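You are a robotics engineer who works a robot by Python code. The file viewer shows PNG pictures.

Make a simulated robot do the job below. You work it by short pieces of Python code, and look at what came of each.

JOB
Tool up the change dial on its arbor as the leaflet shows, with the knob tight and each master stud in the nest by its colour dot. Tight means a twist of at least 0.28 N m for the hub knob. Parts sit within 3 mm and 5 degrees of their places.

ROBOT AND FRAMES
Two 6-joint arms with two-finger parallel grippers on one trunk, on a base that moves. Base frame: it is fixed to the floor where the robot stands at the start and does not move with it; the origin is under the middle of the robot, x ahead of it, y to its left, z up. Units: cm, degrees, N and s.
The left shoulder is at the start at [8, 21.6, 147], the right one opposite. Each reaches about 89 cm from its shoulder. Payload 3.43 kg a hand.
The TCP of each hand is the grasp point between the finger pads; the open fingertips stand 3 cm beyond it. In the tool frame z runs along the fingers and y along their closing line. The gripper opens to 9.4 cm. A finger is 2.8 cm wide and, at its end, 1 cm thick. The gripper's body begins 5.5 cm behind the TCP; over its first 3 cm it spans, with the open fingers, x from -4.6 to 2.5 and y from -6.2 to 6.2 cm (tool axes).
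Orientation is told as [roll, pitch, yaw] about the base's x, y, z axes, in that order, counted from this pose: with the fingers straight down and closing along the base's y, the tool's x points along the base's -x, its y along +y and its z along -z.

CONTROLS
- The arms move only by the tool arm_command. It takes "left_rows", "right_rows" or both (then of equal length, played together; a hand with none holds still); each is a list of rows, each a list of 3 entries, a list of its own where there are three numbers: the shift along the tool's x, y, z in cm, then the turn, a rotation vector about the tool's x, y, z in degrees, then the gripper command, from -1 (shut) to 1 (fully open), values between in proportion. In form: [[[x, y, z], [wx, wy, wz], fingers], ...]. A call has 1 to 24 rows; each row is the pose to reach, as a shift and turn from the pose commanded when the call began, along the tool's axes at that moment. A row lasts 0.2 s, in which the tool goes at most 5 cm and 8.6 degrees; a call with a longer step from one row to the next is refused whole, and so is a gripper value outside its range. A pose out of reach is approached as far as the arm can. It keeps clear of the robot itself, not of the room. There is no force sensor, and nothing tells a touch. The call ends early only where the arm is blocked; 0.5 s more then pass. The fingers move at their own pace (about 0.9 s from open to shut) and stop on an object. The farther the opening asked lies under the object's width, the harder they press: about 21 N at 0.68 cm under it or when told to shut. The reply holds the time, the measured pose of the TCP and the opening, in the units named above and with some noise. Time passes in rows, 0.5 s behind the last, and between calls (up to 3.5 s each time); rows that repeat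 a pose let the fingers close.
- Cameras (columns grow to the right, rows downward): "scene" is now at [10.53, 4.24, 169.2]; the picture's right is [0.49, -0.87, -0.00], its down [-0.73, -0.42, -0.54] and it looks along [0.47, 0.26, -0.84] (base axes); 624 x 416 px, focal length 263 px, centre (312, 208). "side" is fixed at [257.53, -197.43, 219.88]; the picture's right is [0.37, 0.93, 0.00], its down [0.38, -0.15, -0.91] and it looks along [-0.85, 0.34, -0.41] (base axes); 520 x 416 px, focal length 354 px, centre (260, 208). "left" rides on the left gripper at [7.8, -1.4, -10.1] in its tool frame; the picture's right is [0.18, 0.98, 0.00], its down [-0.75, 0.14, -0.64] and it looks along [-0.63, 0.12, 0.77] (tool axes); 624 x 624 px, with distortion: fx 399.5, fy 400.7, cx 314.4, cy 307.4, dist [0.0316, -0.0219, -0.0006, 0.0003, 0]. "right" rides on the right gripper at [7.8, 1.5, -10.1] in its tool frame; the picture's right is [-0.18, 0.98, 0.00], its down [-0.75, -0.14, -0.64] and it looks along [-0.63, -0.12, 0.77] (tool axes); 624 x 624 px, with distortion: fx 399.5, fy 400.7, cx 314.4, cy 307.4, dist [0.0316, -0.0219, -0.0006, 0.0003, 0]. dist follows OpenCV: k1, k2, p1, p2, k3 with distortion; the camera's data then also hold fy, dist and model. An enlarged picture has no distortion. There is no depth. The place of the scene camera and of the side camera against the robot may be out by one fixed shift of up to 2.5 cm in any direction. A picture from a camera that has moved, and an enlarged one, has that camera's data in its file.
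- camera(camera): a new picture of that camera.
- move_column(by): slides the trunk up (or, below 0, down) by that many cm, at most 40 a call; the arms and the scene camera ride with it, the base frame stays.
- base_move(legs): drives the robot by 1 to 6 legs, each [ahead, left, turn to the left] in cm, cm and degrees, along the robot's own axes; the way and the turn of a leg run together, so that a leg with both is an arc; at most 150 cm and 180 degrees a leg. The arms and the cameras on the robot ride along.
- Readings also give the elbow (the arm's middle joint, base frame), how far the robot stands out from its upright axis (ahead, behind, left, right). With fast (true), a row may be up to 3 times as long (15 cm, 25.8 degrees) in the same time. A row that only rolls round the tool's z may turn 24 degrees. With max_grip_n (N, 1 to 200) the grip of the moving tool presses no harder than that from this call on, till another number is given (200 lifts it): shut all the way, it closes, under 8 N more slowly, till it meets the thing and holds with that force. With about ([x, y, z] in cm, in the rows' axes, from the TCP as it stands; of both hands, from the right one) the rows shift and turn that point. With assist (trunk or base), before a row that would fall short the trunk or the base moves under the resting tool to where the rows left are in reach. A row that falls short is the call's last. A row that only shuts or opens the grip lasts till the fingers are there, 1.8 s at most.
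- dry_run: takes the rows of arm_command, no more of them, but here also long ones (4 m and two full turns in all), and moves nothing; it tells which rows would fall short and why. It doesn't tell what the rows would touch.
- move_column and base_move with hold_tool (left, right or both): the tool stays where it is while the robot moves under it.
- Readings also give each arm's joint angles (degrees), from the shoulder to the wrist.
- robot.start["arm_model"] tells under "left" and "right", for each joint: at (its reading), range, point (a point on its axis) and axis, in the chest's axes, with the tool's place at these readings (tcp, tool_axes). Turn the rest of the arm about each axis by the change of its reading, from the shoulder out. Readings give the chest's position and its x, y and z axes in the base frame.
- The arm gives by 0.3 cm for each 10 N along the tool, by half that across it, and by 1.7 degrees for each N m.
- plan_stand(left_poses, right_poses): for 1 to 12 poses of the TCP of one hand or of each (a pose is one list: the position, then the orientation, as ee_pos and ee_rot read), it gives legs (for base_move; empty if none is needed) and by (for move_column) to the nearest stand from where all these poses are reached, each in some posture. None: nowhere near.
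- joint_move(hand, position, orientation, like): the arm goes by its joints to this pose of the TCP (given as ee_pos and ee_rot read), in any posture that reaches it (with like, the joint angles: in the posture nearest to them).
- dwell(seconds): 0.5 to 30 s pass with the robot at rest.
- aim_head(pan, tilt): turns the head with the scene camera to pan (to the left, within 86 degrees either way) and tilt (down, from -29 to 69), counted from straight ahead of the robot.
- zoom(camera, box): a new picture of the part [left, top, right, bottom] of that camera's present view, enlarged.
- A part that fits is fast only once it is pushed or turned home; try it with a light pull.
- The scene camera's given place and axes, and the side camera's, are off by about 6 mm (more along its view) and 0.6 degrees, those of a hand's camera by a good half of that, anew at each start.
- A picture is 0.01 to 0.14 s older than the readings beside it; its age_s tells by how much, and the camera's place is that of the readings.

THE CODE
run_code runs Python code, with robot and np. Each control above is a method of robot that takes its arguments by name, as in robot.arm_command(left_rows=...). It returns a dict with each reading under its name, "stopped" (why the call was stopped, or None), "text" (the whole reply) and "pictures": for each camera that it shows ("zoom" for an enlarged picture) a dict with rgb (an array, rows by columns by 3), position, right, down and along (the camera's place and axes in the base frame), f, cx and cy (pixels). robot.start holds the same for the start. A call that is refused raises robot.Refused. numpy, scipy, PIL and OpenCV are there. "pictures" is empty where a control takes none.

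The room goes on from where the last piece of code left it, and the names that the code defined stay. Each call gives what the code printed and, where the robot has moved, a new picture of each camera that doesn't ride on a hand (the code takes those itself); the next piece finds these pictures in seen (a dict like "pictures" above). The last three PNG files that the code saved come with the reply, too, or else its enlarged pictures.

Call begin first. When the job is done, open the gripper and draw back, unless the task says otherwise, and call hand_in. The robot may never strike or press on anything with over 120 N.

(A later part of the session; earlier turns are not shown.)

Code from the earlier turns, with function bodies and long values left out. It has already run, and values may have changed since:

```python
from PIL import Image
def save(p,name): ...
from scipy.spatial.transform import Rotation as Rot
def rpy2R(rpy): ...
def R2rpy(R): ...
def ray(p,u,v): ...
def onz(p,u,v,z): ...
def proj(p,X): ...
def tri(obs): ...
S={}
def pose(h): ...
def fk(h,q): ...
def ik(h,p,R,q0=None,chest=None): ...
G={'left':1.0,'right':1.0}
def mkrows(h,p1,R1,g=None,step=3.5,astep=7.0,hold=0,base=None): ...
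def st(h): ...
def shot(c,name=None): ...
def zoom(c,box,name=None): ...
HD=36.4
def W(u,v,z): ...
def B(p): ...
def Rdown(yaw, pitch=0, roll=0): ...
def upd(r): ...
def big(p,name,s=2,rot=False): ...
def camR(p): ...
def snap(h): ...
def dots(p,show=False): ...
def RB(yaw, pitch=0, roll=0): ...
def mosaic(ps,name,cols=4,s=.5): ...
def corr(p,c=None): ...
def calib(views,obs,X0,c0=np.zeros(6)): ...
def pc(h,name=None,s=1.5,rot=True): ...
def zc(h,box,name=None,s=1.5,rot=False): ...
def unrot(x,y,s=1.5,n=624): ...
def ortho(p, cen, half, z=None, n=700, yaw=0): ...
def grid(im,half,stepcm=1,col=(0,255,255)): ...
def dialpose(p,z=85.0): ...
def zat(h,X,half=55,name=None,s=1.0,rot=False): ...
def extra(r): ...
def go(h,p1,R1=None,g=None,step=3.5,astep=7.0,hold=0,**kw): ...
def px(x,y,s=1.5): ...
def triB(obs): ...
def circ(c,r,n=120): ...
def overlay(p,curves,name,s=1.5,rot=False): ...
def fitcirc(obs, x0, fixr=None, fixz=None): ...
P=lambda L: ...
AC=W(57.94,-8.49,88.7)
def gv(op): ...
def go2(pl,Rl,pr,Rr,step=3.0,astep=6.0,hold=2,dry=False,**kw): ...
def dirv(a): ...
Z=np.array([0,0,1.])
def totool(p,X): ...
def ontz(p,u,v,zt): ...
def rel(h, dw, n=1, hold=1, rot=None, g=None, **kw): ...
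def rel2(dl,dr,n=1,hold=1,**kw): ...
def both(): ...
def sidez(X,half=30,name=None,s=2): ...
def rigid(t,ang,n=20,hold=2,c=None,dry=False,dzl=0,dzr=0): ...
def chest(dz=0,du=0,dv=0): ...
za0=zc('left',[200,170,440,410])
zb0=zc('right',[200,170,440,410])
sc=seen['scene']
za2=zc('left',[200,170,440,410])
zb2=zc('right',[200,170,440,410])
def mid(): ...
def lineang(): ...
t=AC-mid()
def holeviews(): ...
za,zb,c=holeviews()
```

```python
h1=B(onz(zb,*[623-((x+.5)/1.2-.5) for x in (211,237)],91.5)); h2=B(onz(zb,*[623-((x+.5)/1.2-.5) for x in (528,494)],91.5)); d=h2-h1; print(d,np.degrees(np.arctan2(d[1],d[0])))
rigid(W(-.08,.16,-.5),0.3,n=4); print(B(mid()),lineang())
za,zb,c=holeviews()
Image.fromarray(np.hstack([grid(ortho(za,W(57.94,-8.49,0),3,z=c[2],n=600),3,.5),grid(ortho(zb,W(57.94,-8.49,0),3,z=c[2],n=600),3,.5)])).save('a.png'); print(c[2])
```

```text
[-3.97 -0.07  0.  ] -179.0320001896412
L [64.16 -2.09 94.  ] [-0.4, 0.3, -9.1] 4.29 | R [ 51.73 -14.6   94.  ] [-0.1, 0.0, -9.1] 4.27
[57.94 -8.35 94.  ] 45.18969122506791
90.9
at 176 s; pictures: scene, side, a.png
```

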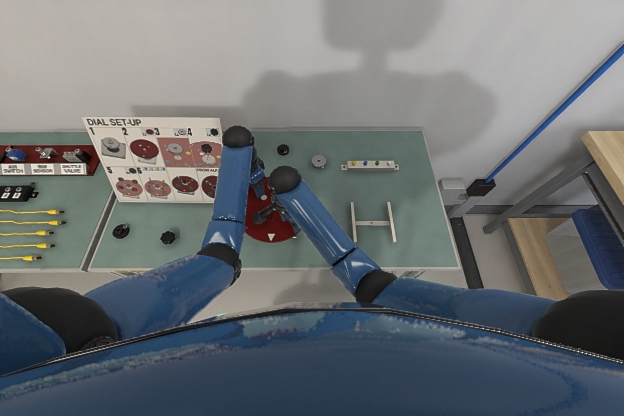

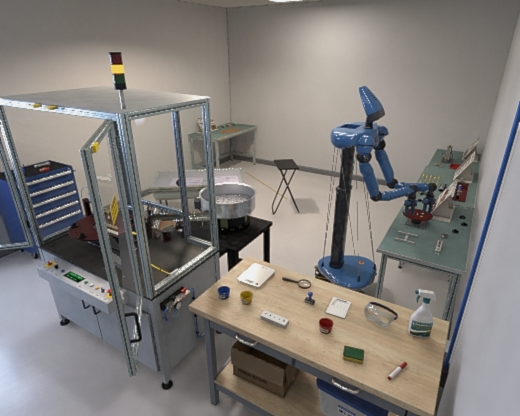

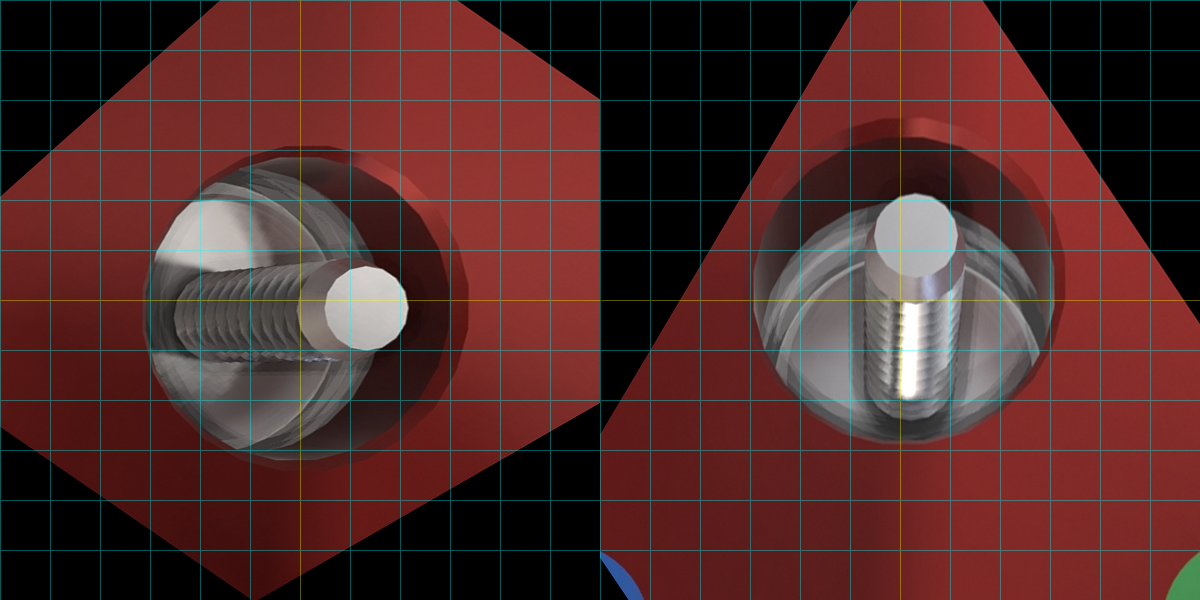

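```python
rigid(W(0,-.07,-.6),0,n=5,hold=1); print(B(mid()),lineang())
rigid(W(0,0,-.45),0,n=4,hold=1); print(B(mid()),lineang())
rigid(W(0,0,-.35),0,n=4,hold=2); print(B(mid()),lineang())
za,zb,c=holeviews()
big(za,'b.png',1.2,True); big(zb,'c.png',1.2,True)
sidez(AC,30,'a.png');
```

```text
L [64.06 -2.15 93.37] [-0.3, 0.4, -9.0] 4.29 | R [ 51.78 -14.8   93.52] [0.0, 0.0, -8.9] 4.27
[57.92 -8.48 93.44] 45.83776276445372
L [64.01 -2.08 93.  ] [-0.3, 0.2, -8.9] 4.29 | R [ 51.8  -14.74  93.13] [0.0, 0.0, -8.9] 4.27
[57.9  -8.41 93.06] 46.05485714229915
L [64.12 -2.19 92.83] [0.0, 0.1, -9.1] 4.29 | R [ 51.75 -14.75  92.89] [0.2, -0.1, -9.0] 4.27
[57.94 -8.47 92.86] 45.44691498381428
at 180 s; pictures: scene, side, b.png, c.png, a.png
```

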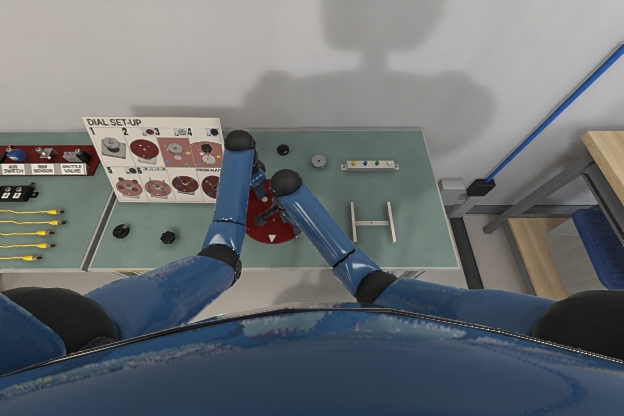

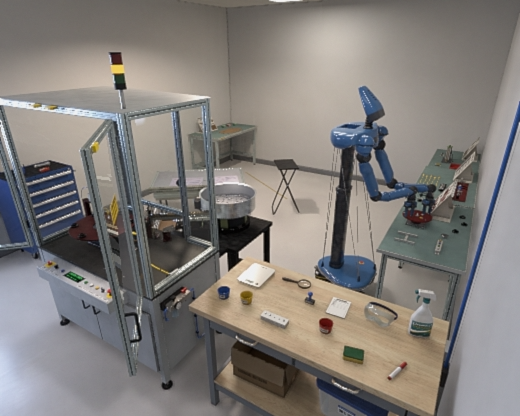

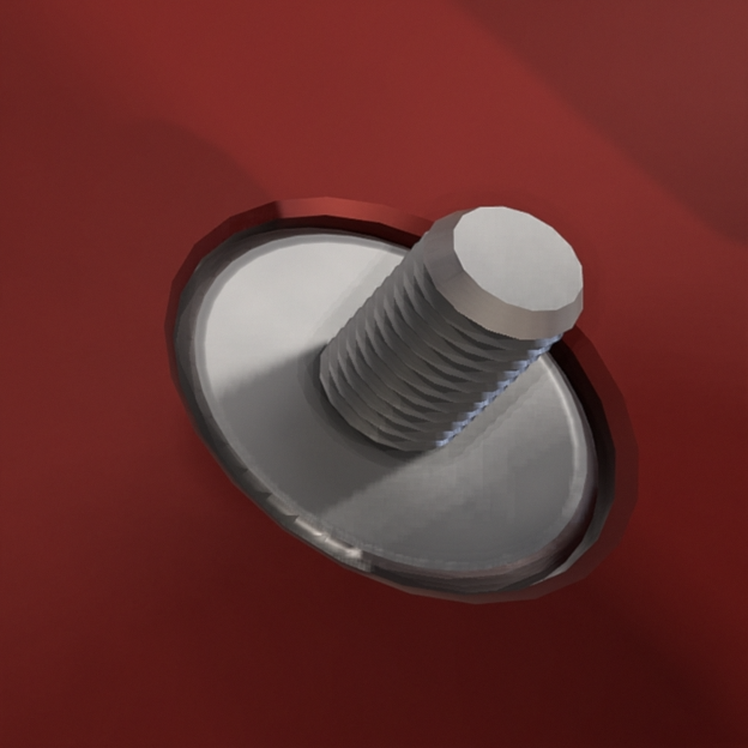

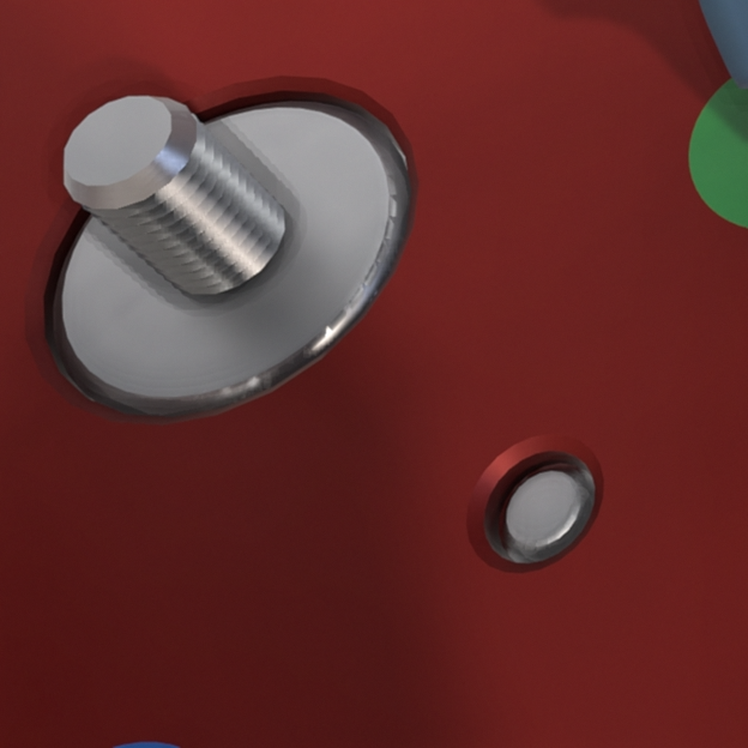

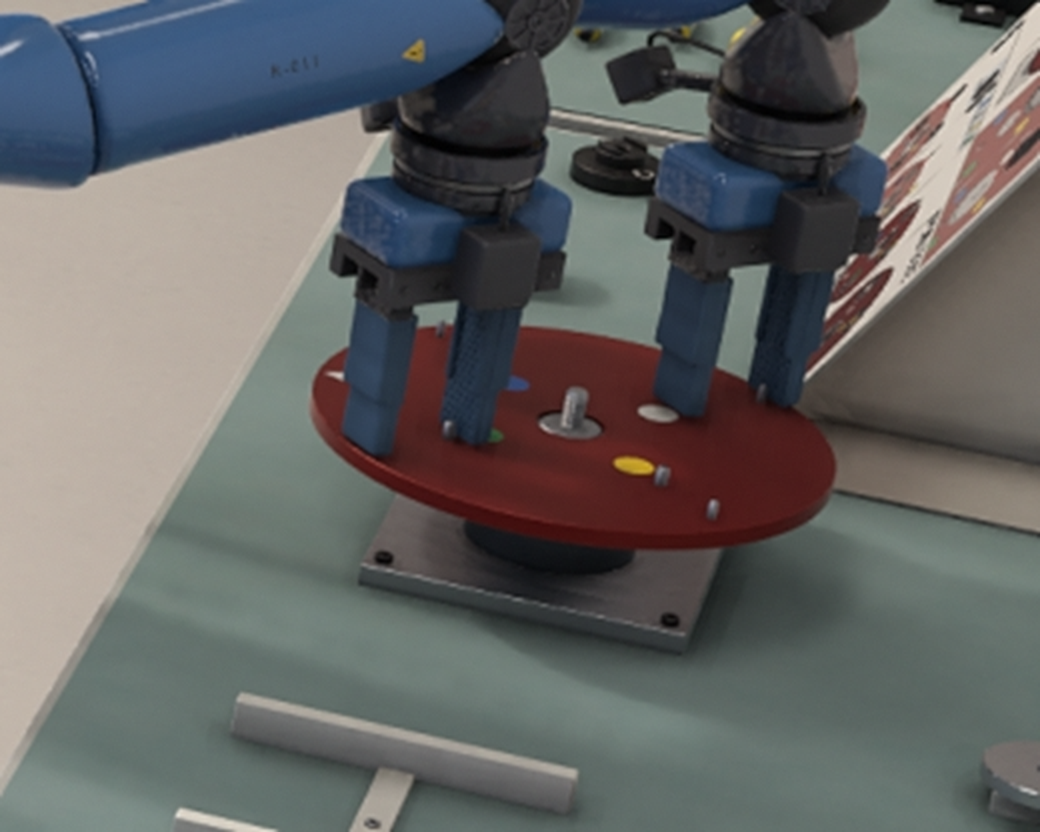

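```python
rigid(W(0,0,-.45),0,n=3,hold=3)
rigid(W(0,0,.42),0,n=3,hold=2)
G['left']=G['right']=gv(5.6); rel2(0*Z,0*Z,hold=5); both()
rel2(5*Z,5*Z,n=8,hold=2); both()
go2(W(56,-2,99),RB(-20),W(56,-30,99),RB(-20))
```

```text
L [64.11 -2.19 92.83] [0.1, -0.1, -9.1] 4.29 | R [ 51.74 -14.75  92.87] [0.3, -0.2, -9.0] 4.27
L [64.11 -2.19 92.83] [0.0, 0.0, -9.1] 4.29 | R [ 51.74 -14.74  92.88] [0.2, -0.2, -9.0] 4.27
L [64.01 -2.32 92.66] [0.0, 0.0, -9.1] 5.58 | R [ 51.76 -14.73  92.72] [0.1, -0.2, -9.0] 5.58
L [63.99 -2.32 97.6 ] [0.0, 0.0, -9.1] 5.58 | R [ 51.72 -14.68  97.72] [0.2, -0.2, -9.0] 5.58
left err [ 0.69  0.15 -0.27]; right err [ 0.21 -0.3   0.16]; left hand out of reach, approached as far as the arm can: row 6 (row 6: joint 5 at its end (1 is at the shoulder); short by 0.7 cm and 2.0 degrees) | left joints allow a turn about the tool's z of: [150.0, -190.0] | right joints allow a turn about the tool's z of: [130.0, -210.0]
at 189 s; pictures: scene, side
```

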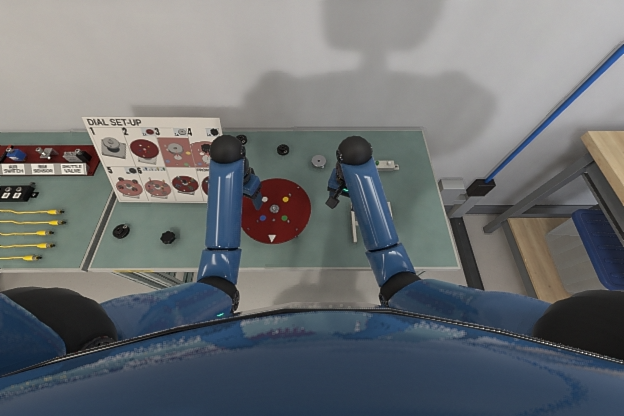

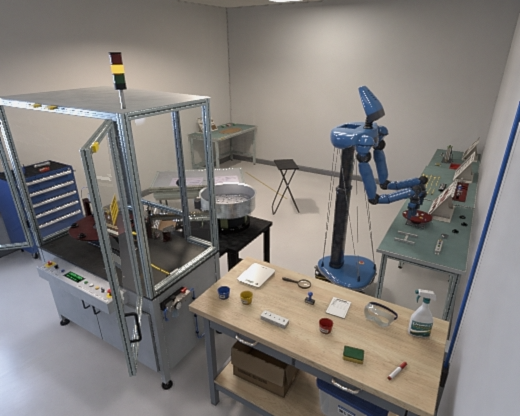

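```python
sc=shot('scene')
for nm,uv,z in [('washer',(319,161),84),('n1',(283,150),83),('n2',(240,140),83),('n4',(121,231),83),('knob',(168,237),85),('arbor',(275,210),89.7),('studs',(355,164),85),('studs',(387,164),85)]:
    print(nm,B(onz(sc,*uv,z)))
sd=zoom('side',[280,110,440,300]); big(sd,'a.png',2); print(sd['rgb'].shape)
print(B(S['chest position']))
```

```text
washer [ 82.86 -24.67  84.  ]
n1 [ 89.11 -10.27  83.  ]
n2 [94.3   7.73 83.  ]
n4 [53.63 42.77 83.  ]
knob [50.74 25.07 85.  ]
arbor [ 58.42 -10.03  89.7 ]
studs [ 80.71 -38.33  85.  ]
studs [ 80.77 -50.5   85.  ]
(416, 520, 3)
[  8.19 -22.21 144.04]
at 189 s; pictures: a.png
```

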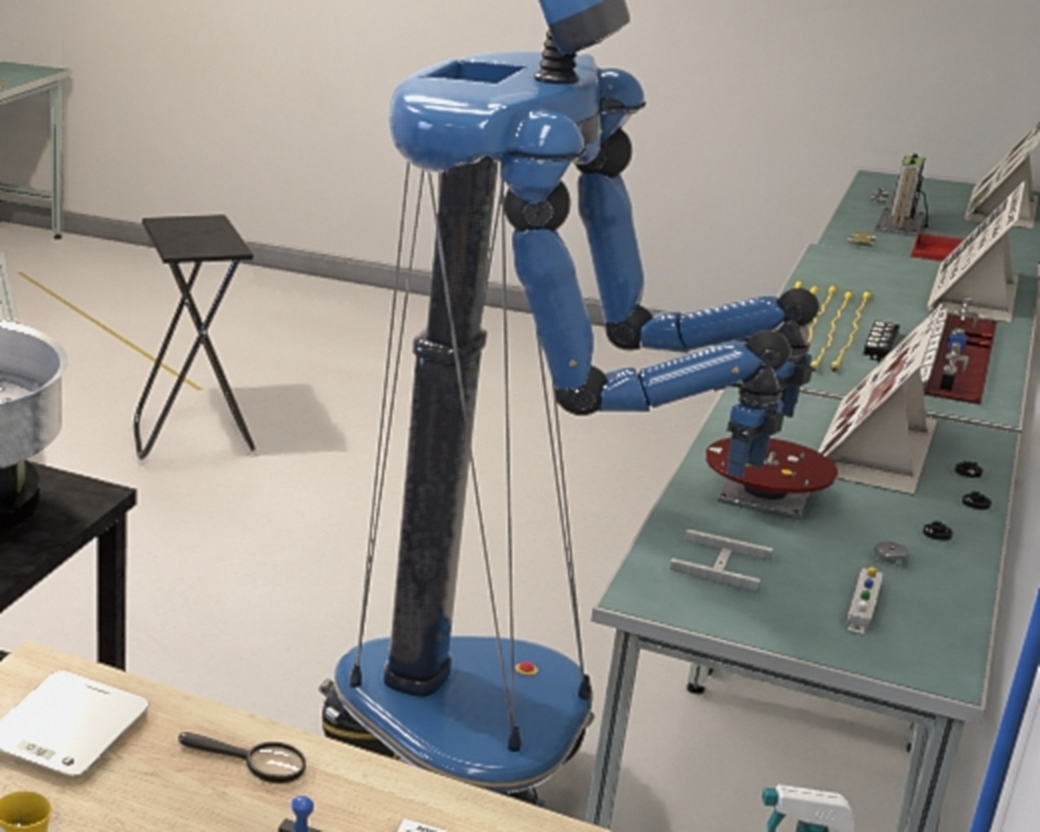

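```python
o0=B(S['chest position'])*[1,1,0]
for z in (26,30,34):
    print(z,[B(onz(sd,x/2,y/2,z))-o0 for x,y in[(514,745),(585,693),(355,683)]])
def onv(p,x,y,v):
    o,d=ray(p,x,y); o=B(o); d=B(d); return o+d*(v-o[1])/d[1]
for v in(-8,-12,-16): print(v,onv(sd,503/2,190/2,o0[1]+v)-o0)
print('leg',B(onz(sd,620/2,640/2,77)),B(onz(sd,695/2,688/2,0)))
```

```text
26 [array([ 17.41, -14.87,  26.  ]), array([24.71, 12.18, 26.  ]), array([-19.83, -10.92,  26.  ])]
30 [array([ 18.74, -20.54,  30.  ]), array([25.89,  5.95, 30.  ]), array([-17.73, -16.67,  30.  ])]
34 [array([ 20.07, -26.2 ,  34.  ]), array([27.08, -0.27, 34.  ]), array([-15.63, -22.41,  34.  ])]
-8 [ -0.34  -8.   140.77]
-12 [  0.83 -12.   141.89]
-16 [  2.   -16.   143.02]
leg [ 48.62 -70.14  77.  ] [48.06 47.22  0.  ]
at 189 s; pictures: none, as the robot has not moved
```

```python
r=upd(robot.move_column(by=6.5)); print(extra(r)); both()
def org():
    return B(S['chest position'])*[1,1,0]
def park_pose(h):
    o=org(); sg=1 if h=='left' else -1
    return W(o[0]+42,o[1]+sg*24,106),RB(0,20)
for h in('left','right'): print(ik(h,*park_pose(h)))
G['left']=G['right']=1
go2(*park_pose('left'),*park_pose('right'))
r=upd(robot.base_move(legs=[[0,7,0],[12,0,0]])); print(extra(r)); both(); print(org(),S['robot x, y, heading'])
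sd=zoom('side',[300,150,480,310]); big(sd,'a.png',2)
```

```text
L [ 56.63  -1.92 105.22] [0.1, -0.1, 14.2] 5.58 | R [ 56.06 -30.3  105.54] [0.2, 0.1, 16.5] 5.58
(array([  4.9 , -10.22,   0.  , 127.15,   1.75, -97.01,  -4.57]), True)
(array([  5.4 , -10.44,   0.  , 127.37,   1.8 , -97.01,  -4.68]), True)
left err [ 0.1  -0.    0.09]; right err [-0.11  0.21  0.28]; left joints allow a turn about the tool's z of: [160.0, -170.0] | right joints allow a turn about the tool's z of: [170.0, -160.0]

L [ 61.92   8.8  106.  ] [-0.2, -20.0, 36.3] 9.39 | R [ 61.41 -39.03 106.12] [0.0, -20.0, 36.3] 9.36
[ 19.93 -14.97   0.  ] [24.46, -0.7, 36.4]
at 195 s; pictures: scene, side, a.png
```

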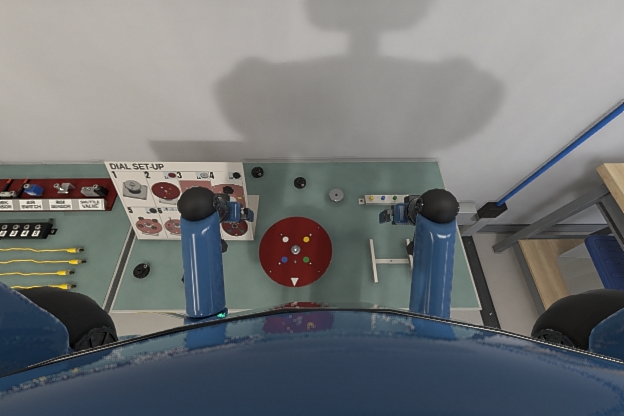

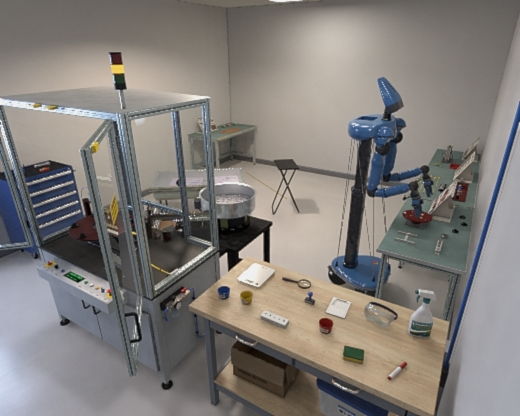

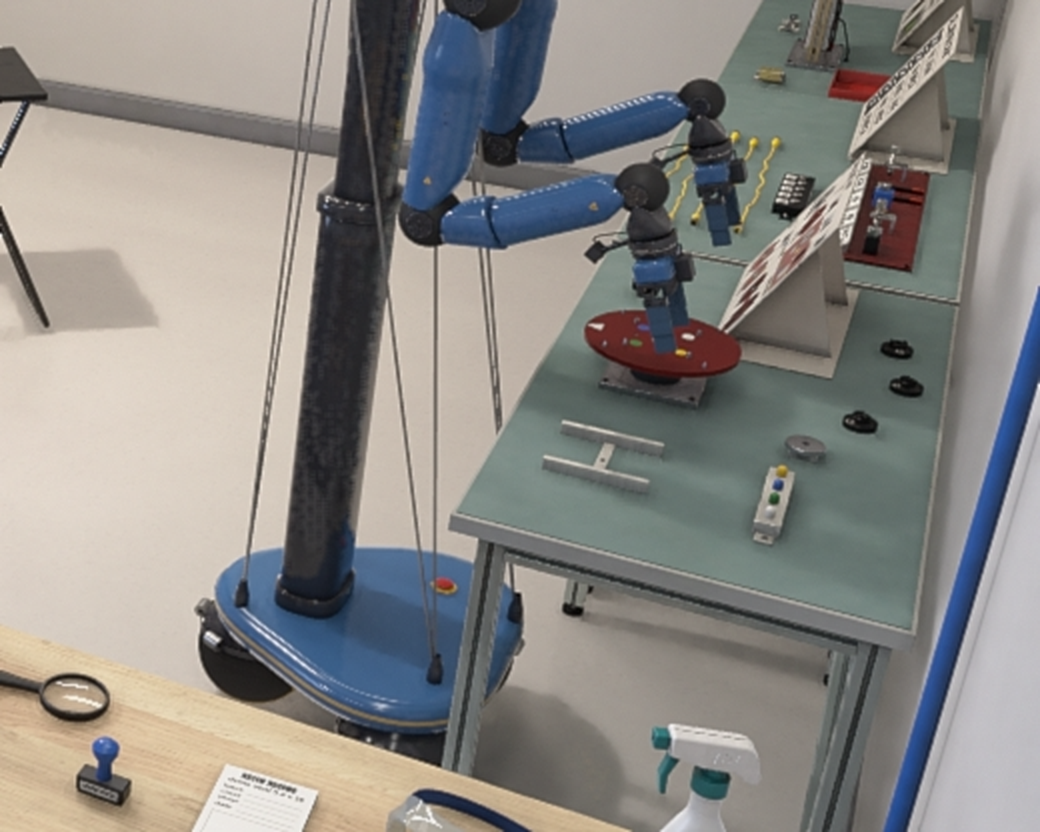

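```python
sc1=shot('scene'); sz1=zoom('scene',[90,140,290,273]); big(sz1,'b.png',2)
go('left',W(58,9,104),RB(0,30))
r=upd(robot.move_column(by=-11,hold_tool='both')); print(extra(r)); both()
WA=W(82.4,-23.2,84)
print(ik('right',WA+12*Z,RB(0)),ik('right',WA+2.2*Z,RB(0)))
go('right',WA+11*Z,RB(0),hold=2); st('right')
w1=zat('right',WA,70,'a.png',1.5,True)
pe=pc('left','c.png')
```

```text
right hand out of reach, approached as far as the arm can: row 1
L [ 57.67   9.07 104.18] [-0.2, -30.2, 36.7] 9.39 | R [ 61.42 -39.18 106.41] [0.1, -20.1, 36.3] 9.36
(array([-13.84,  36.42,   0.  ,  61.76,   0.01, -98.19,  13.85]), True) (array([-13.84,  40.48,   0.  ,  36.53,   0.01, -77.02,  13.84]), True)
right pos [79.91, 30.16, 94.68] rot [-0.2, 0.0, 36.4] open 9.36 q [-14.0, 35.7, 0.0, 61.0, -0.2, -96.7, 14.0] t 200.3
at 200 s; pictures: scene, side, b.png, a.png, c.png
```

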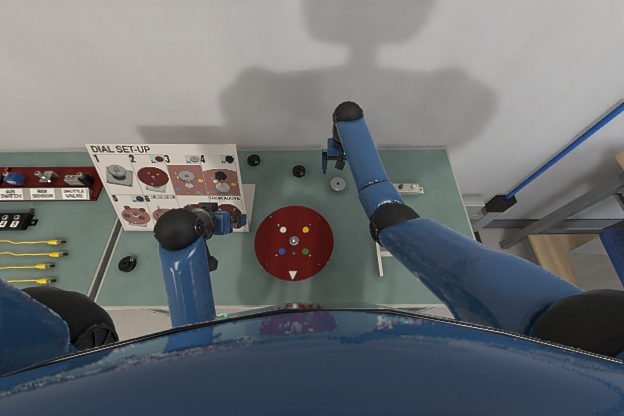

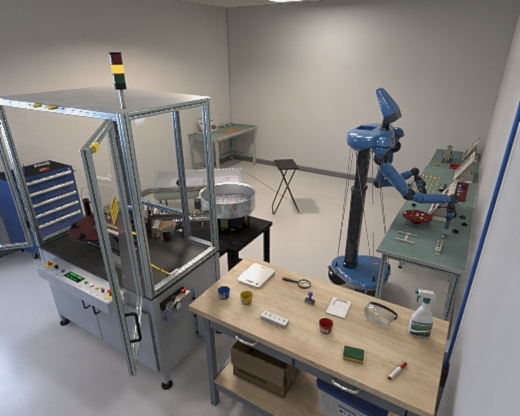

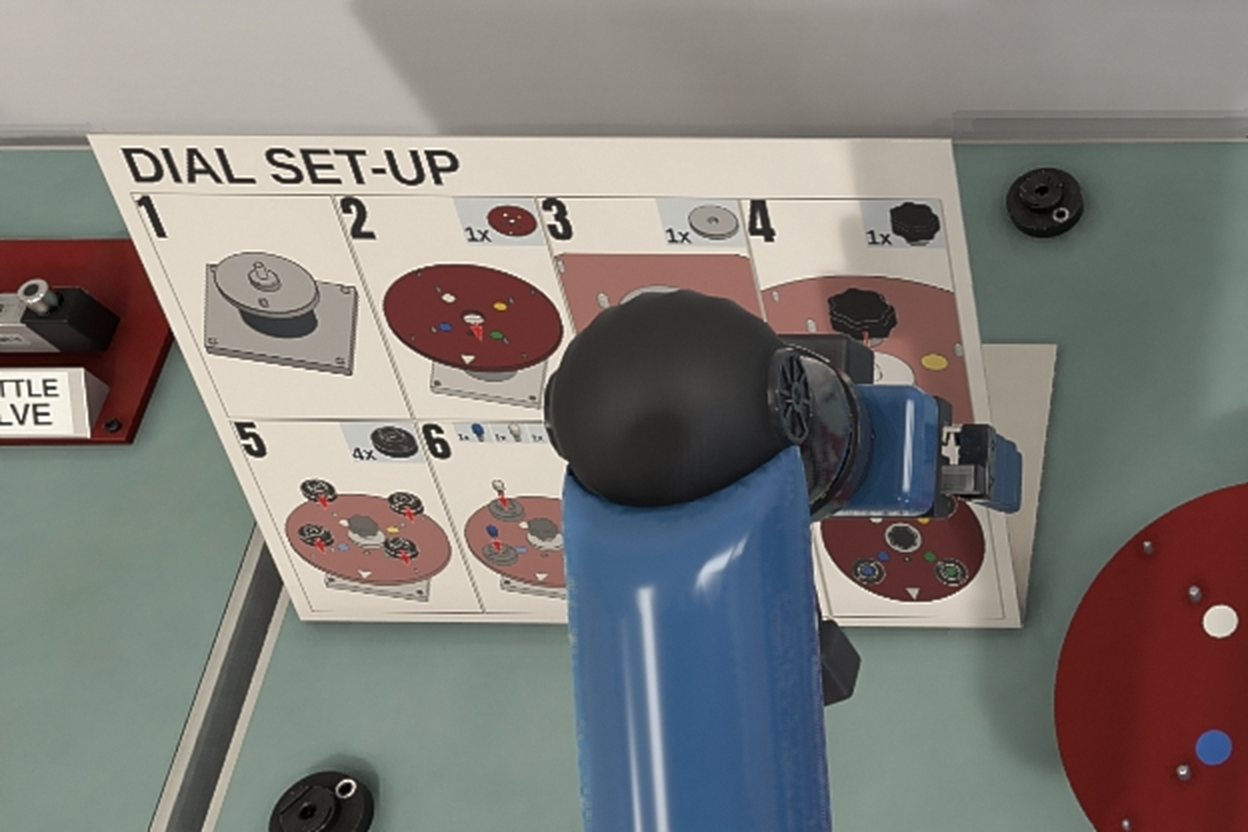

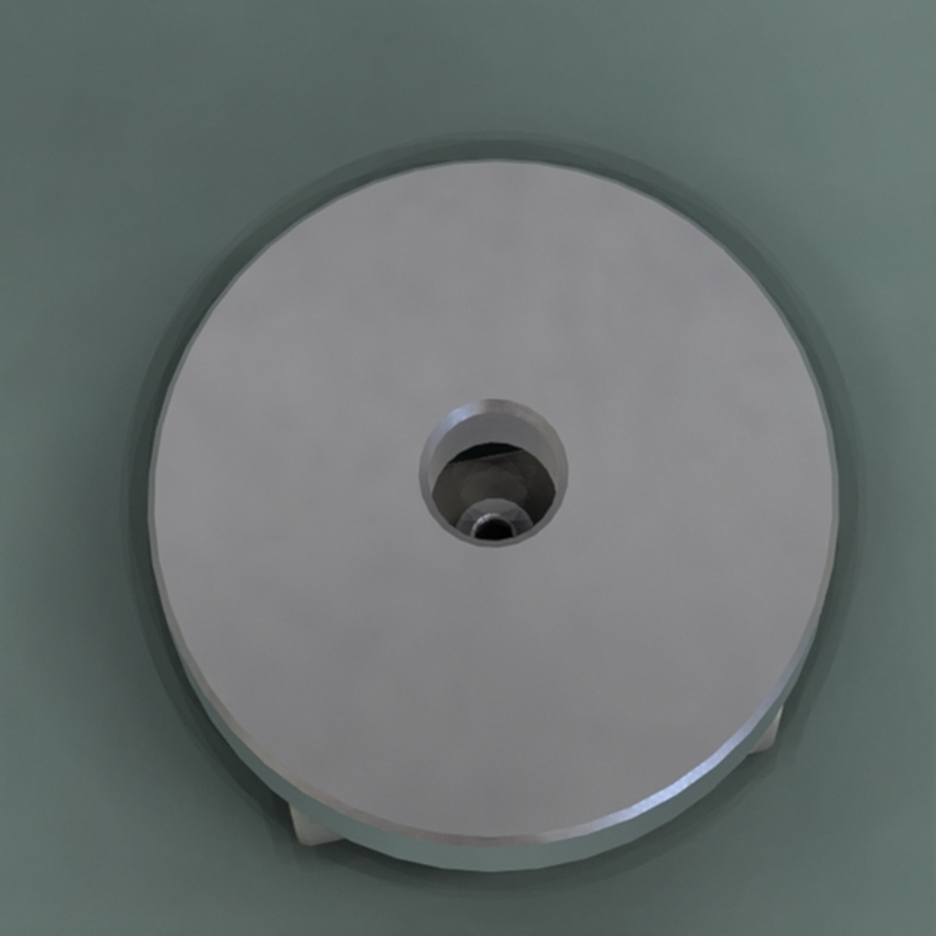

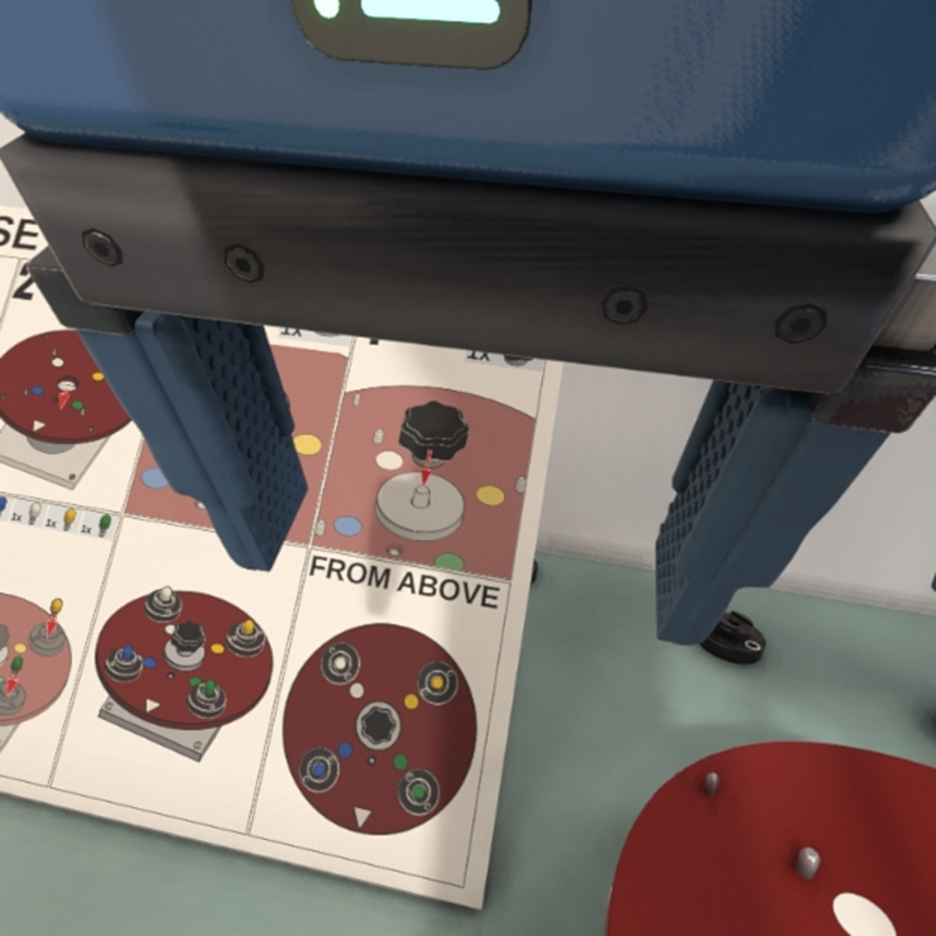

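```python
print(B(S['chest position']),S['trunk travel left (down, up)'])
go('right',WA+W(-6,0,8),RB(0,22),hold=2)
w2=zat('right',WA,70,'a.png',1.5,True)
U=lambda L:[unrot(*a) for a in L]
x=fitcirc([(w1,U([(493,162),(155,495),(490,836),(832,490),(250,736),(735,735),(255,258),(735,260)]))],[*WA,2.7],fixz=84.0)
bl=B(onz(sz1,301/2,620/2,82)); br=B(onz(sz1,1021/2,627/2,82)); print(bl,br)
print('top right',onv(sz1,951/2,140/2,br[1]),'top left',onv(sz1,88/2,134/2,bl[1]), 'base back',B(onz(sz1,1057/2,345/2,82)))
print('left cam corner',B(onz(pe,*unrot(482,908),82.2)))
```

```text
[ 19.62 -15.15 142.59] [-75.8, 8.2]
circle [ 82.34 -23.41  84.  ] r 2.748 rms 0.008
[65.41 48.22 82.  ] [65.02  6.14 82.  ]
top right [ 80.48   6.14 107.72] top left [ 80.65  48.22 107.89] base back [84.1   5.84 82.  ]
left cam corner [63.82  7.38 82.2 ]
at 202 s; pictures: scene, side, a.png
```

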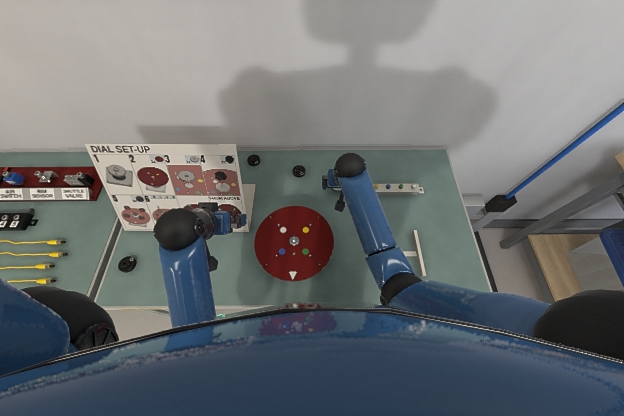

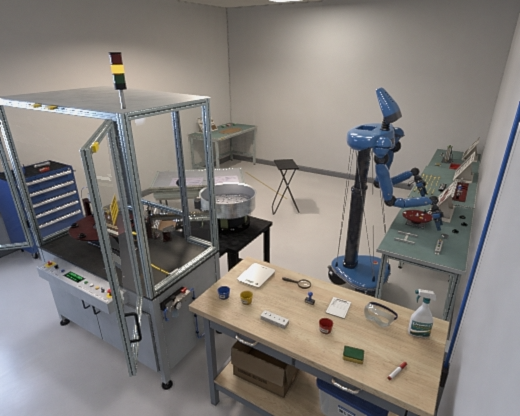

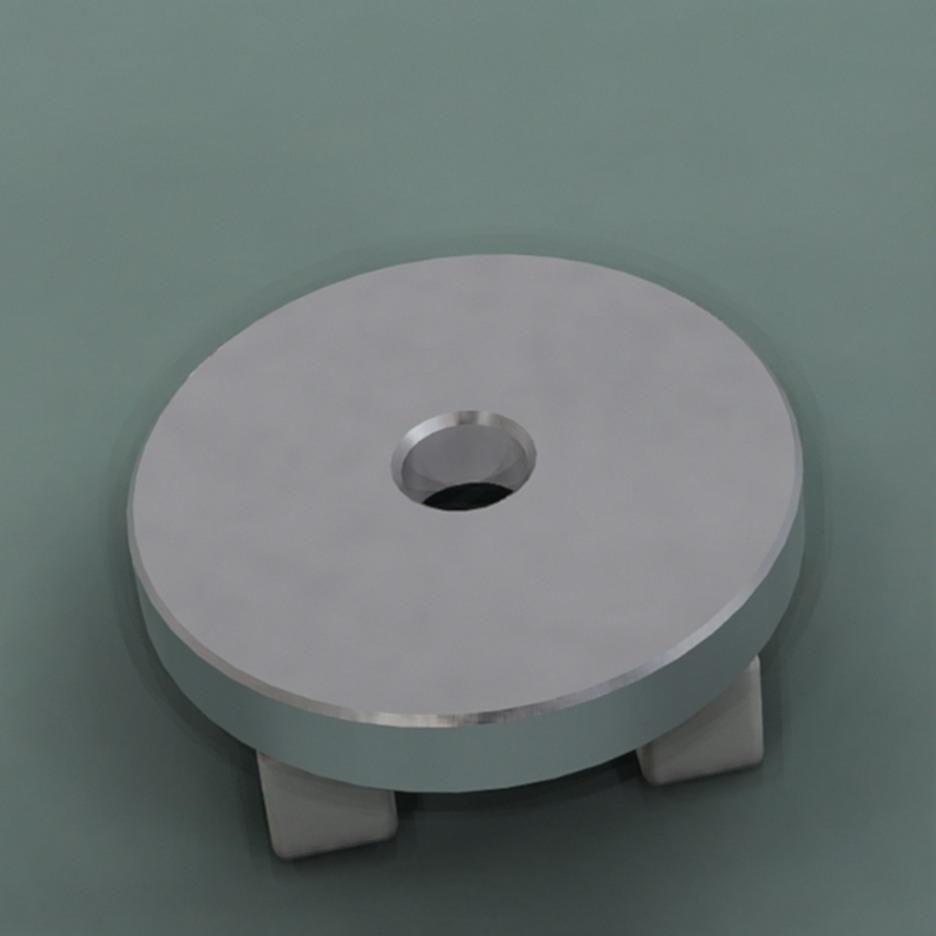

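```python
x=fitcirc([(w1,U([(493,162),(155,495),(490,836),(832,490),(250,736),(735,735),(255,258),(735,260)])),(w2,U([(500,255),(133,505),(440,715),(796,450),(250,667),(690,636),(300,297),(690,300)]))],[*WA,2.7])
triB([(w1,*unrot(494,473)),(w2,*unrot(464,461))])
for dz in (.6,.7,.8,.9): print(dz,np.linalg.norm(onz(w2,*unrot(440,792),x[2]-dz)[:2]-x[:2]))
WA=x[:3].copy()
print(ik('right',WA+2.3*Z,RB(0)))
```

```text
circle [ 82.27 -23.3   84.21] r 2.711 rms 0.075
[ 82.25 -23.29  84.23] [0.11, 0.11]
0.6 2.9054135595069375
0.7 2.8190666949460366
0.8 2.732881951092244
0.9 2.6468751644008632
(array([-13.69,  39.18,   0.  ,  39.53,   0.01, -78.67,  13.7 ]), True)
at 202 s; pictures: none, as the robot has not moved
```

```python
def fine(h,p1,R1,tol=.07,n=6,gain=.8,ztol=None,verbose=False):
    for i in range(n):
        p,R=pose(h); e=np.array(p1)-p; w=Rot.from_matrix(R1@R.T).as_rotvec(degrees=True)
        if verbose: print('   fine',B(e),w)
        if np.linalg.norm(e[:2])<tol and abs(e[2])<(ztol or tol*1.3) and np.linalg.norm(w)<.45: return True
        rel(h,e*gain,n=1,hold=1,rot=w*gain)
    return False
def grip(h,op,hold=5,**kw):
    G[h]=-1 if op<=0 else gv(op); r=rel(h,0*Z,n=1,hold=hold,**kw); return S[h+'_opening']
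def pp(h): print(h,B(pose(h)[0]),np.array(S[h+'_ee_rot'])-[0,0,HD],S[h+'_opening'])
go('right',WA+5.2*Z,RB(0),g=gv(7.6),hold=2,step=2); fine('right',WA+5.0*Z,RB(0),verbose=True)
w3=zat('right',WA,110)
Image.fromarray(grid(ortho(w3,WA,4,n=800),4,.5)).save('a.png'); pp('right')
```

```text
miss right 0.51 0.17 right joints allow a turn about the tool's z of: [150.0, -180.0] [-14.2, 37.8, 0.0, 47.2, 0.1, -85.1, 14.4]
   fine [-0.12 -0.47 -0.05] [-0.02 -0.14  0.1 ]
   fine [0.02 0.13 0.01] [-0.02 -0.14  0.1 ]
   fine [-0.13 -0.02 -0.14] [ 0.44  0.08 -0.3 ]
   fine [0.08 0.01 0.17] [-0.32  0.26  0.2 ]
   fine [-0.1  -0.02 -0.14] [ 0.06 -0.08 -0.2 ]
   fine [0.11 0.09 0.09] [ 0.04 -0.22  0.2 ]
right [ 82.31 -23.35  89.23] [ 0.1 -0.1  0.2] 7.59
at 207 s; pictures: scene, side, a.png
```

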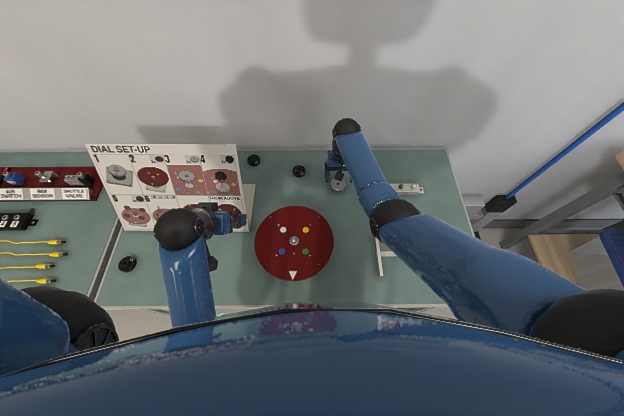

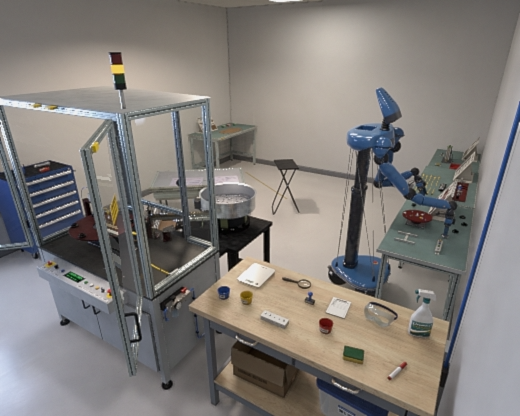

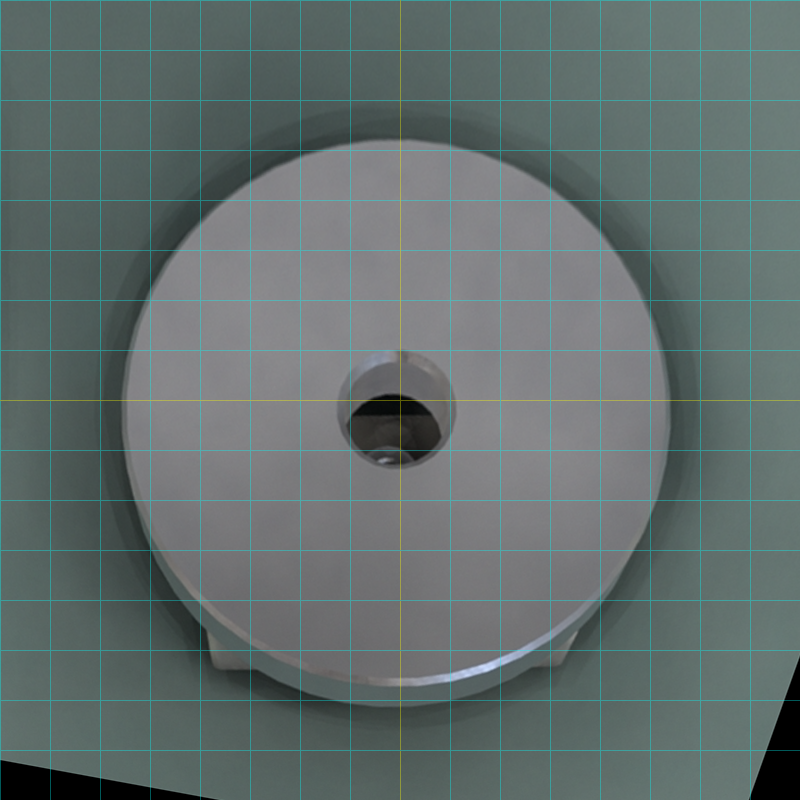

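```python
def fine(h,p1,R1,tol=.07,n=6,gain=.5,ztol=None,verbose=False):
    for i in range(n):
        p,R=pose(h); e=np.array(p1)-p; w=Rot.from_matrix(R1@R.T).as_rotvec(degrees=True)
        if verbose: print('   fine',B(e),w)
        if np.linalg.norm(e[:2])<tol and abs(e[2])<(ztol or tol*1.3) and np.linalg.norm(w)<.45: return True
        k=gain if np.linalg.norm(e)<.3 else .8
        rel(h,e*k,n=1,hold=1,rot=w*k)
    return False
tp=W(82.27,-23.27,86.3)
go('right',tp,RB(0),step=.8,hold=2); fine('right',tp,RB(0),tol=.12,verbose=True); pp('right')
grip('right',6.0,hold=2); print(grip('right',0)); pp('right')
w4=zat('right',WA,120,'a.png',1.2,True)
rel('right',3*Z,n=5,hold=1); pp('right')
w5=zc('right',[190,130,450,390],'b.png',1.5,True)
```

```text
fine [ 0.05 -0.2  -0.02] [-0.14  0.02 -0.2 ]
   fine [0.11 0.09 0.06] [0.21 0.4  0.5 ]
   fine [-0.14 -0.06  0.02] [-0.14  0.02 -0.3 ]
   fine [-0.05  0.11  0.04] [-0.12  0.16 -0.1 ]
right [ 82.32 -23.38  86.26] [ 0.  -0.2  0.1] 7.59
5.53
right [ 82.31 -23.37  86.24] [0.1 0.1 0.1] 5.53
right [ 82.25 -23.44  89.31] [0.1 0.  0.1] 5.53
at 215 s; pictures: scene, side, a.png, b.png
```

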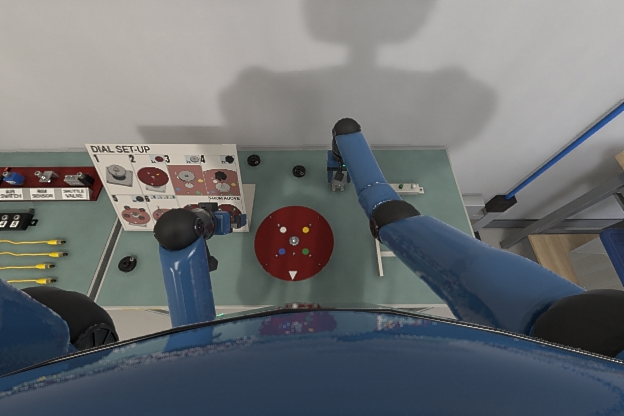

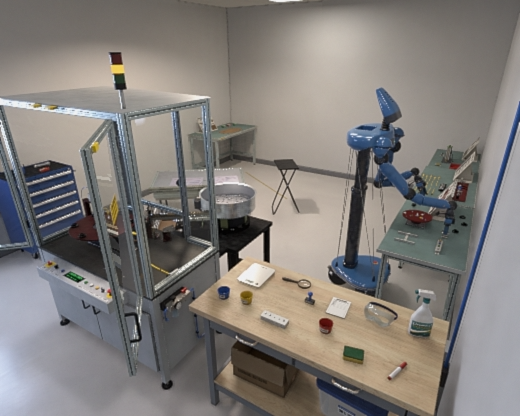

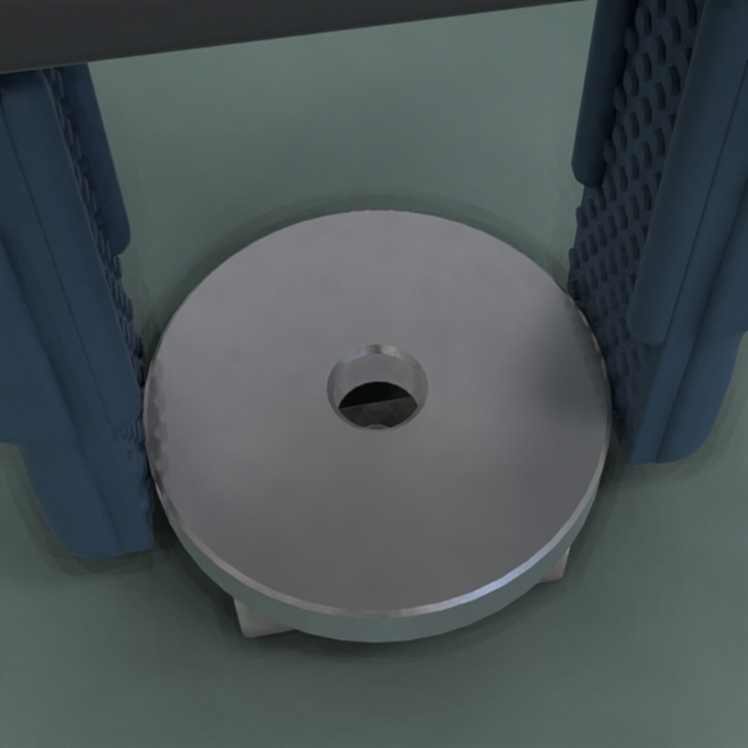

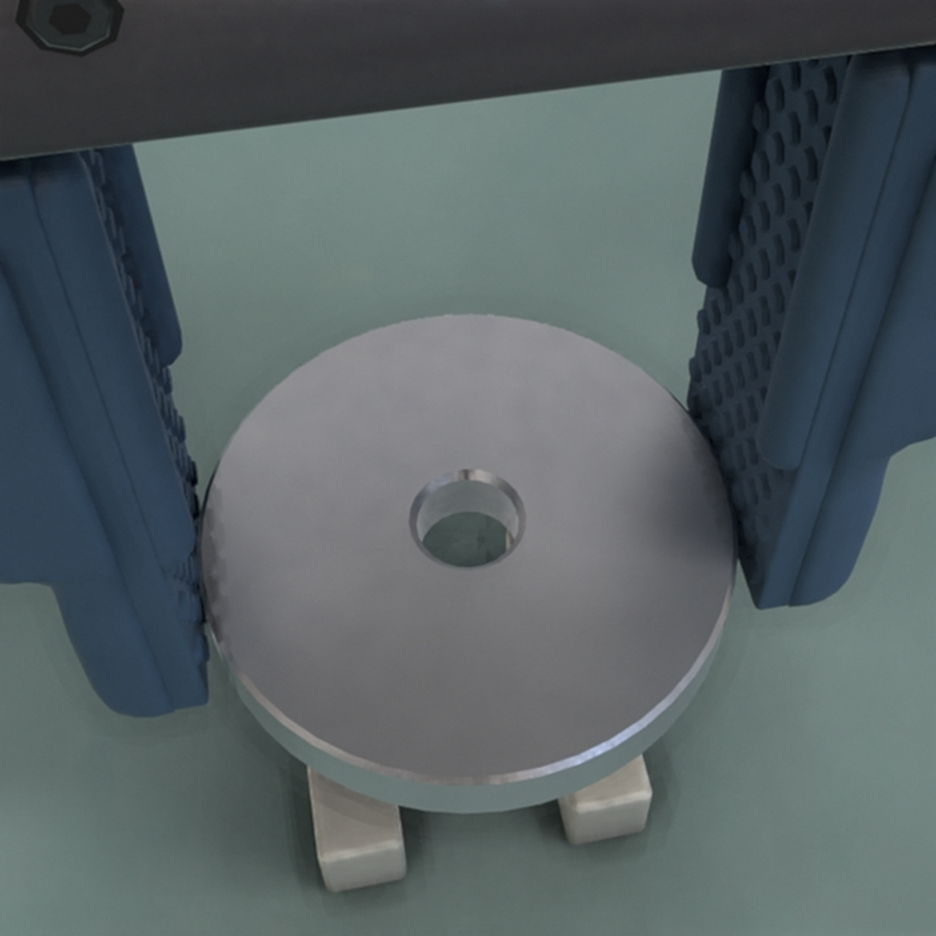

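```python
wh=ontz(w5,*unrot(467,518),2.2); print('washer in tool',wh)
print([round(float(np.linalg.norm((ontz(w5,*unrot(*uv),2.2)-wh)[:2])),2) for uv in [(465,315),(207,560),(470,776),(731,530)]])
go('right',W(80,-22,96.5),RB(0),step=2)
print(ik('right',W(57.94,-8.49,96),RB(0)))
go('right',W(61.5,-8.49,96.3),RB(0),step=2.5,hold=2); pp('right')
z1=zat('right',W(57.94,-8.49,91),70,'a.png',1.5,True); big(z1['full'],'b.png',1.5,True)
print(dialpose(z1['full'],89.7))
```

```text
washer in tool [-0.01 -0.04  2.2 ]
[2.74, 2.71, 2.76, 2.75]
(array([ -42.91,   11.25,    0.  ,  101.11,    0.02, -112.37,   42.93]), True)
right [61.55 -8.12 96.11] [ 0.   0.  -0.3] 5.53
{}
at 219 s; pictures: scene, side, a.png, b.png
```

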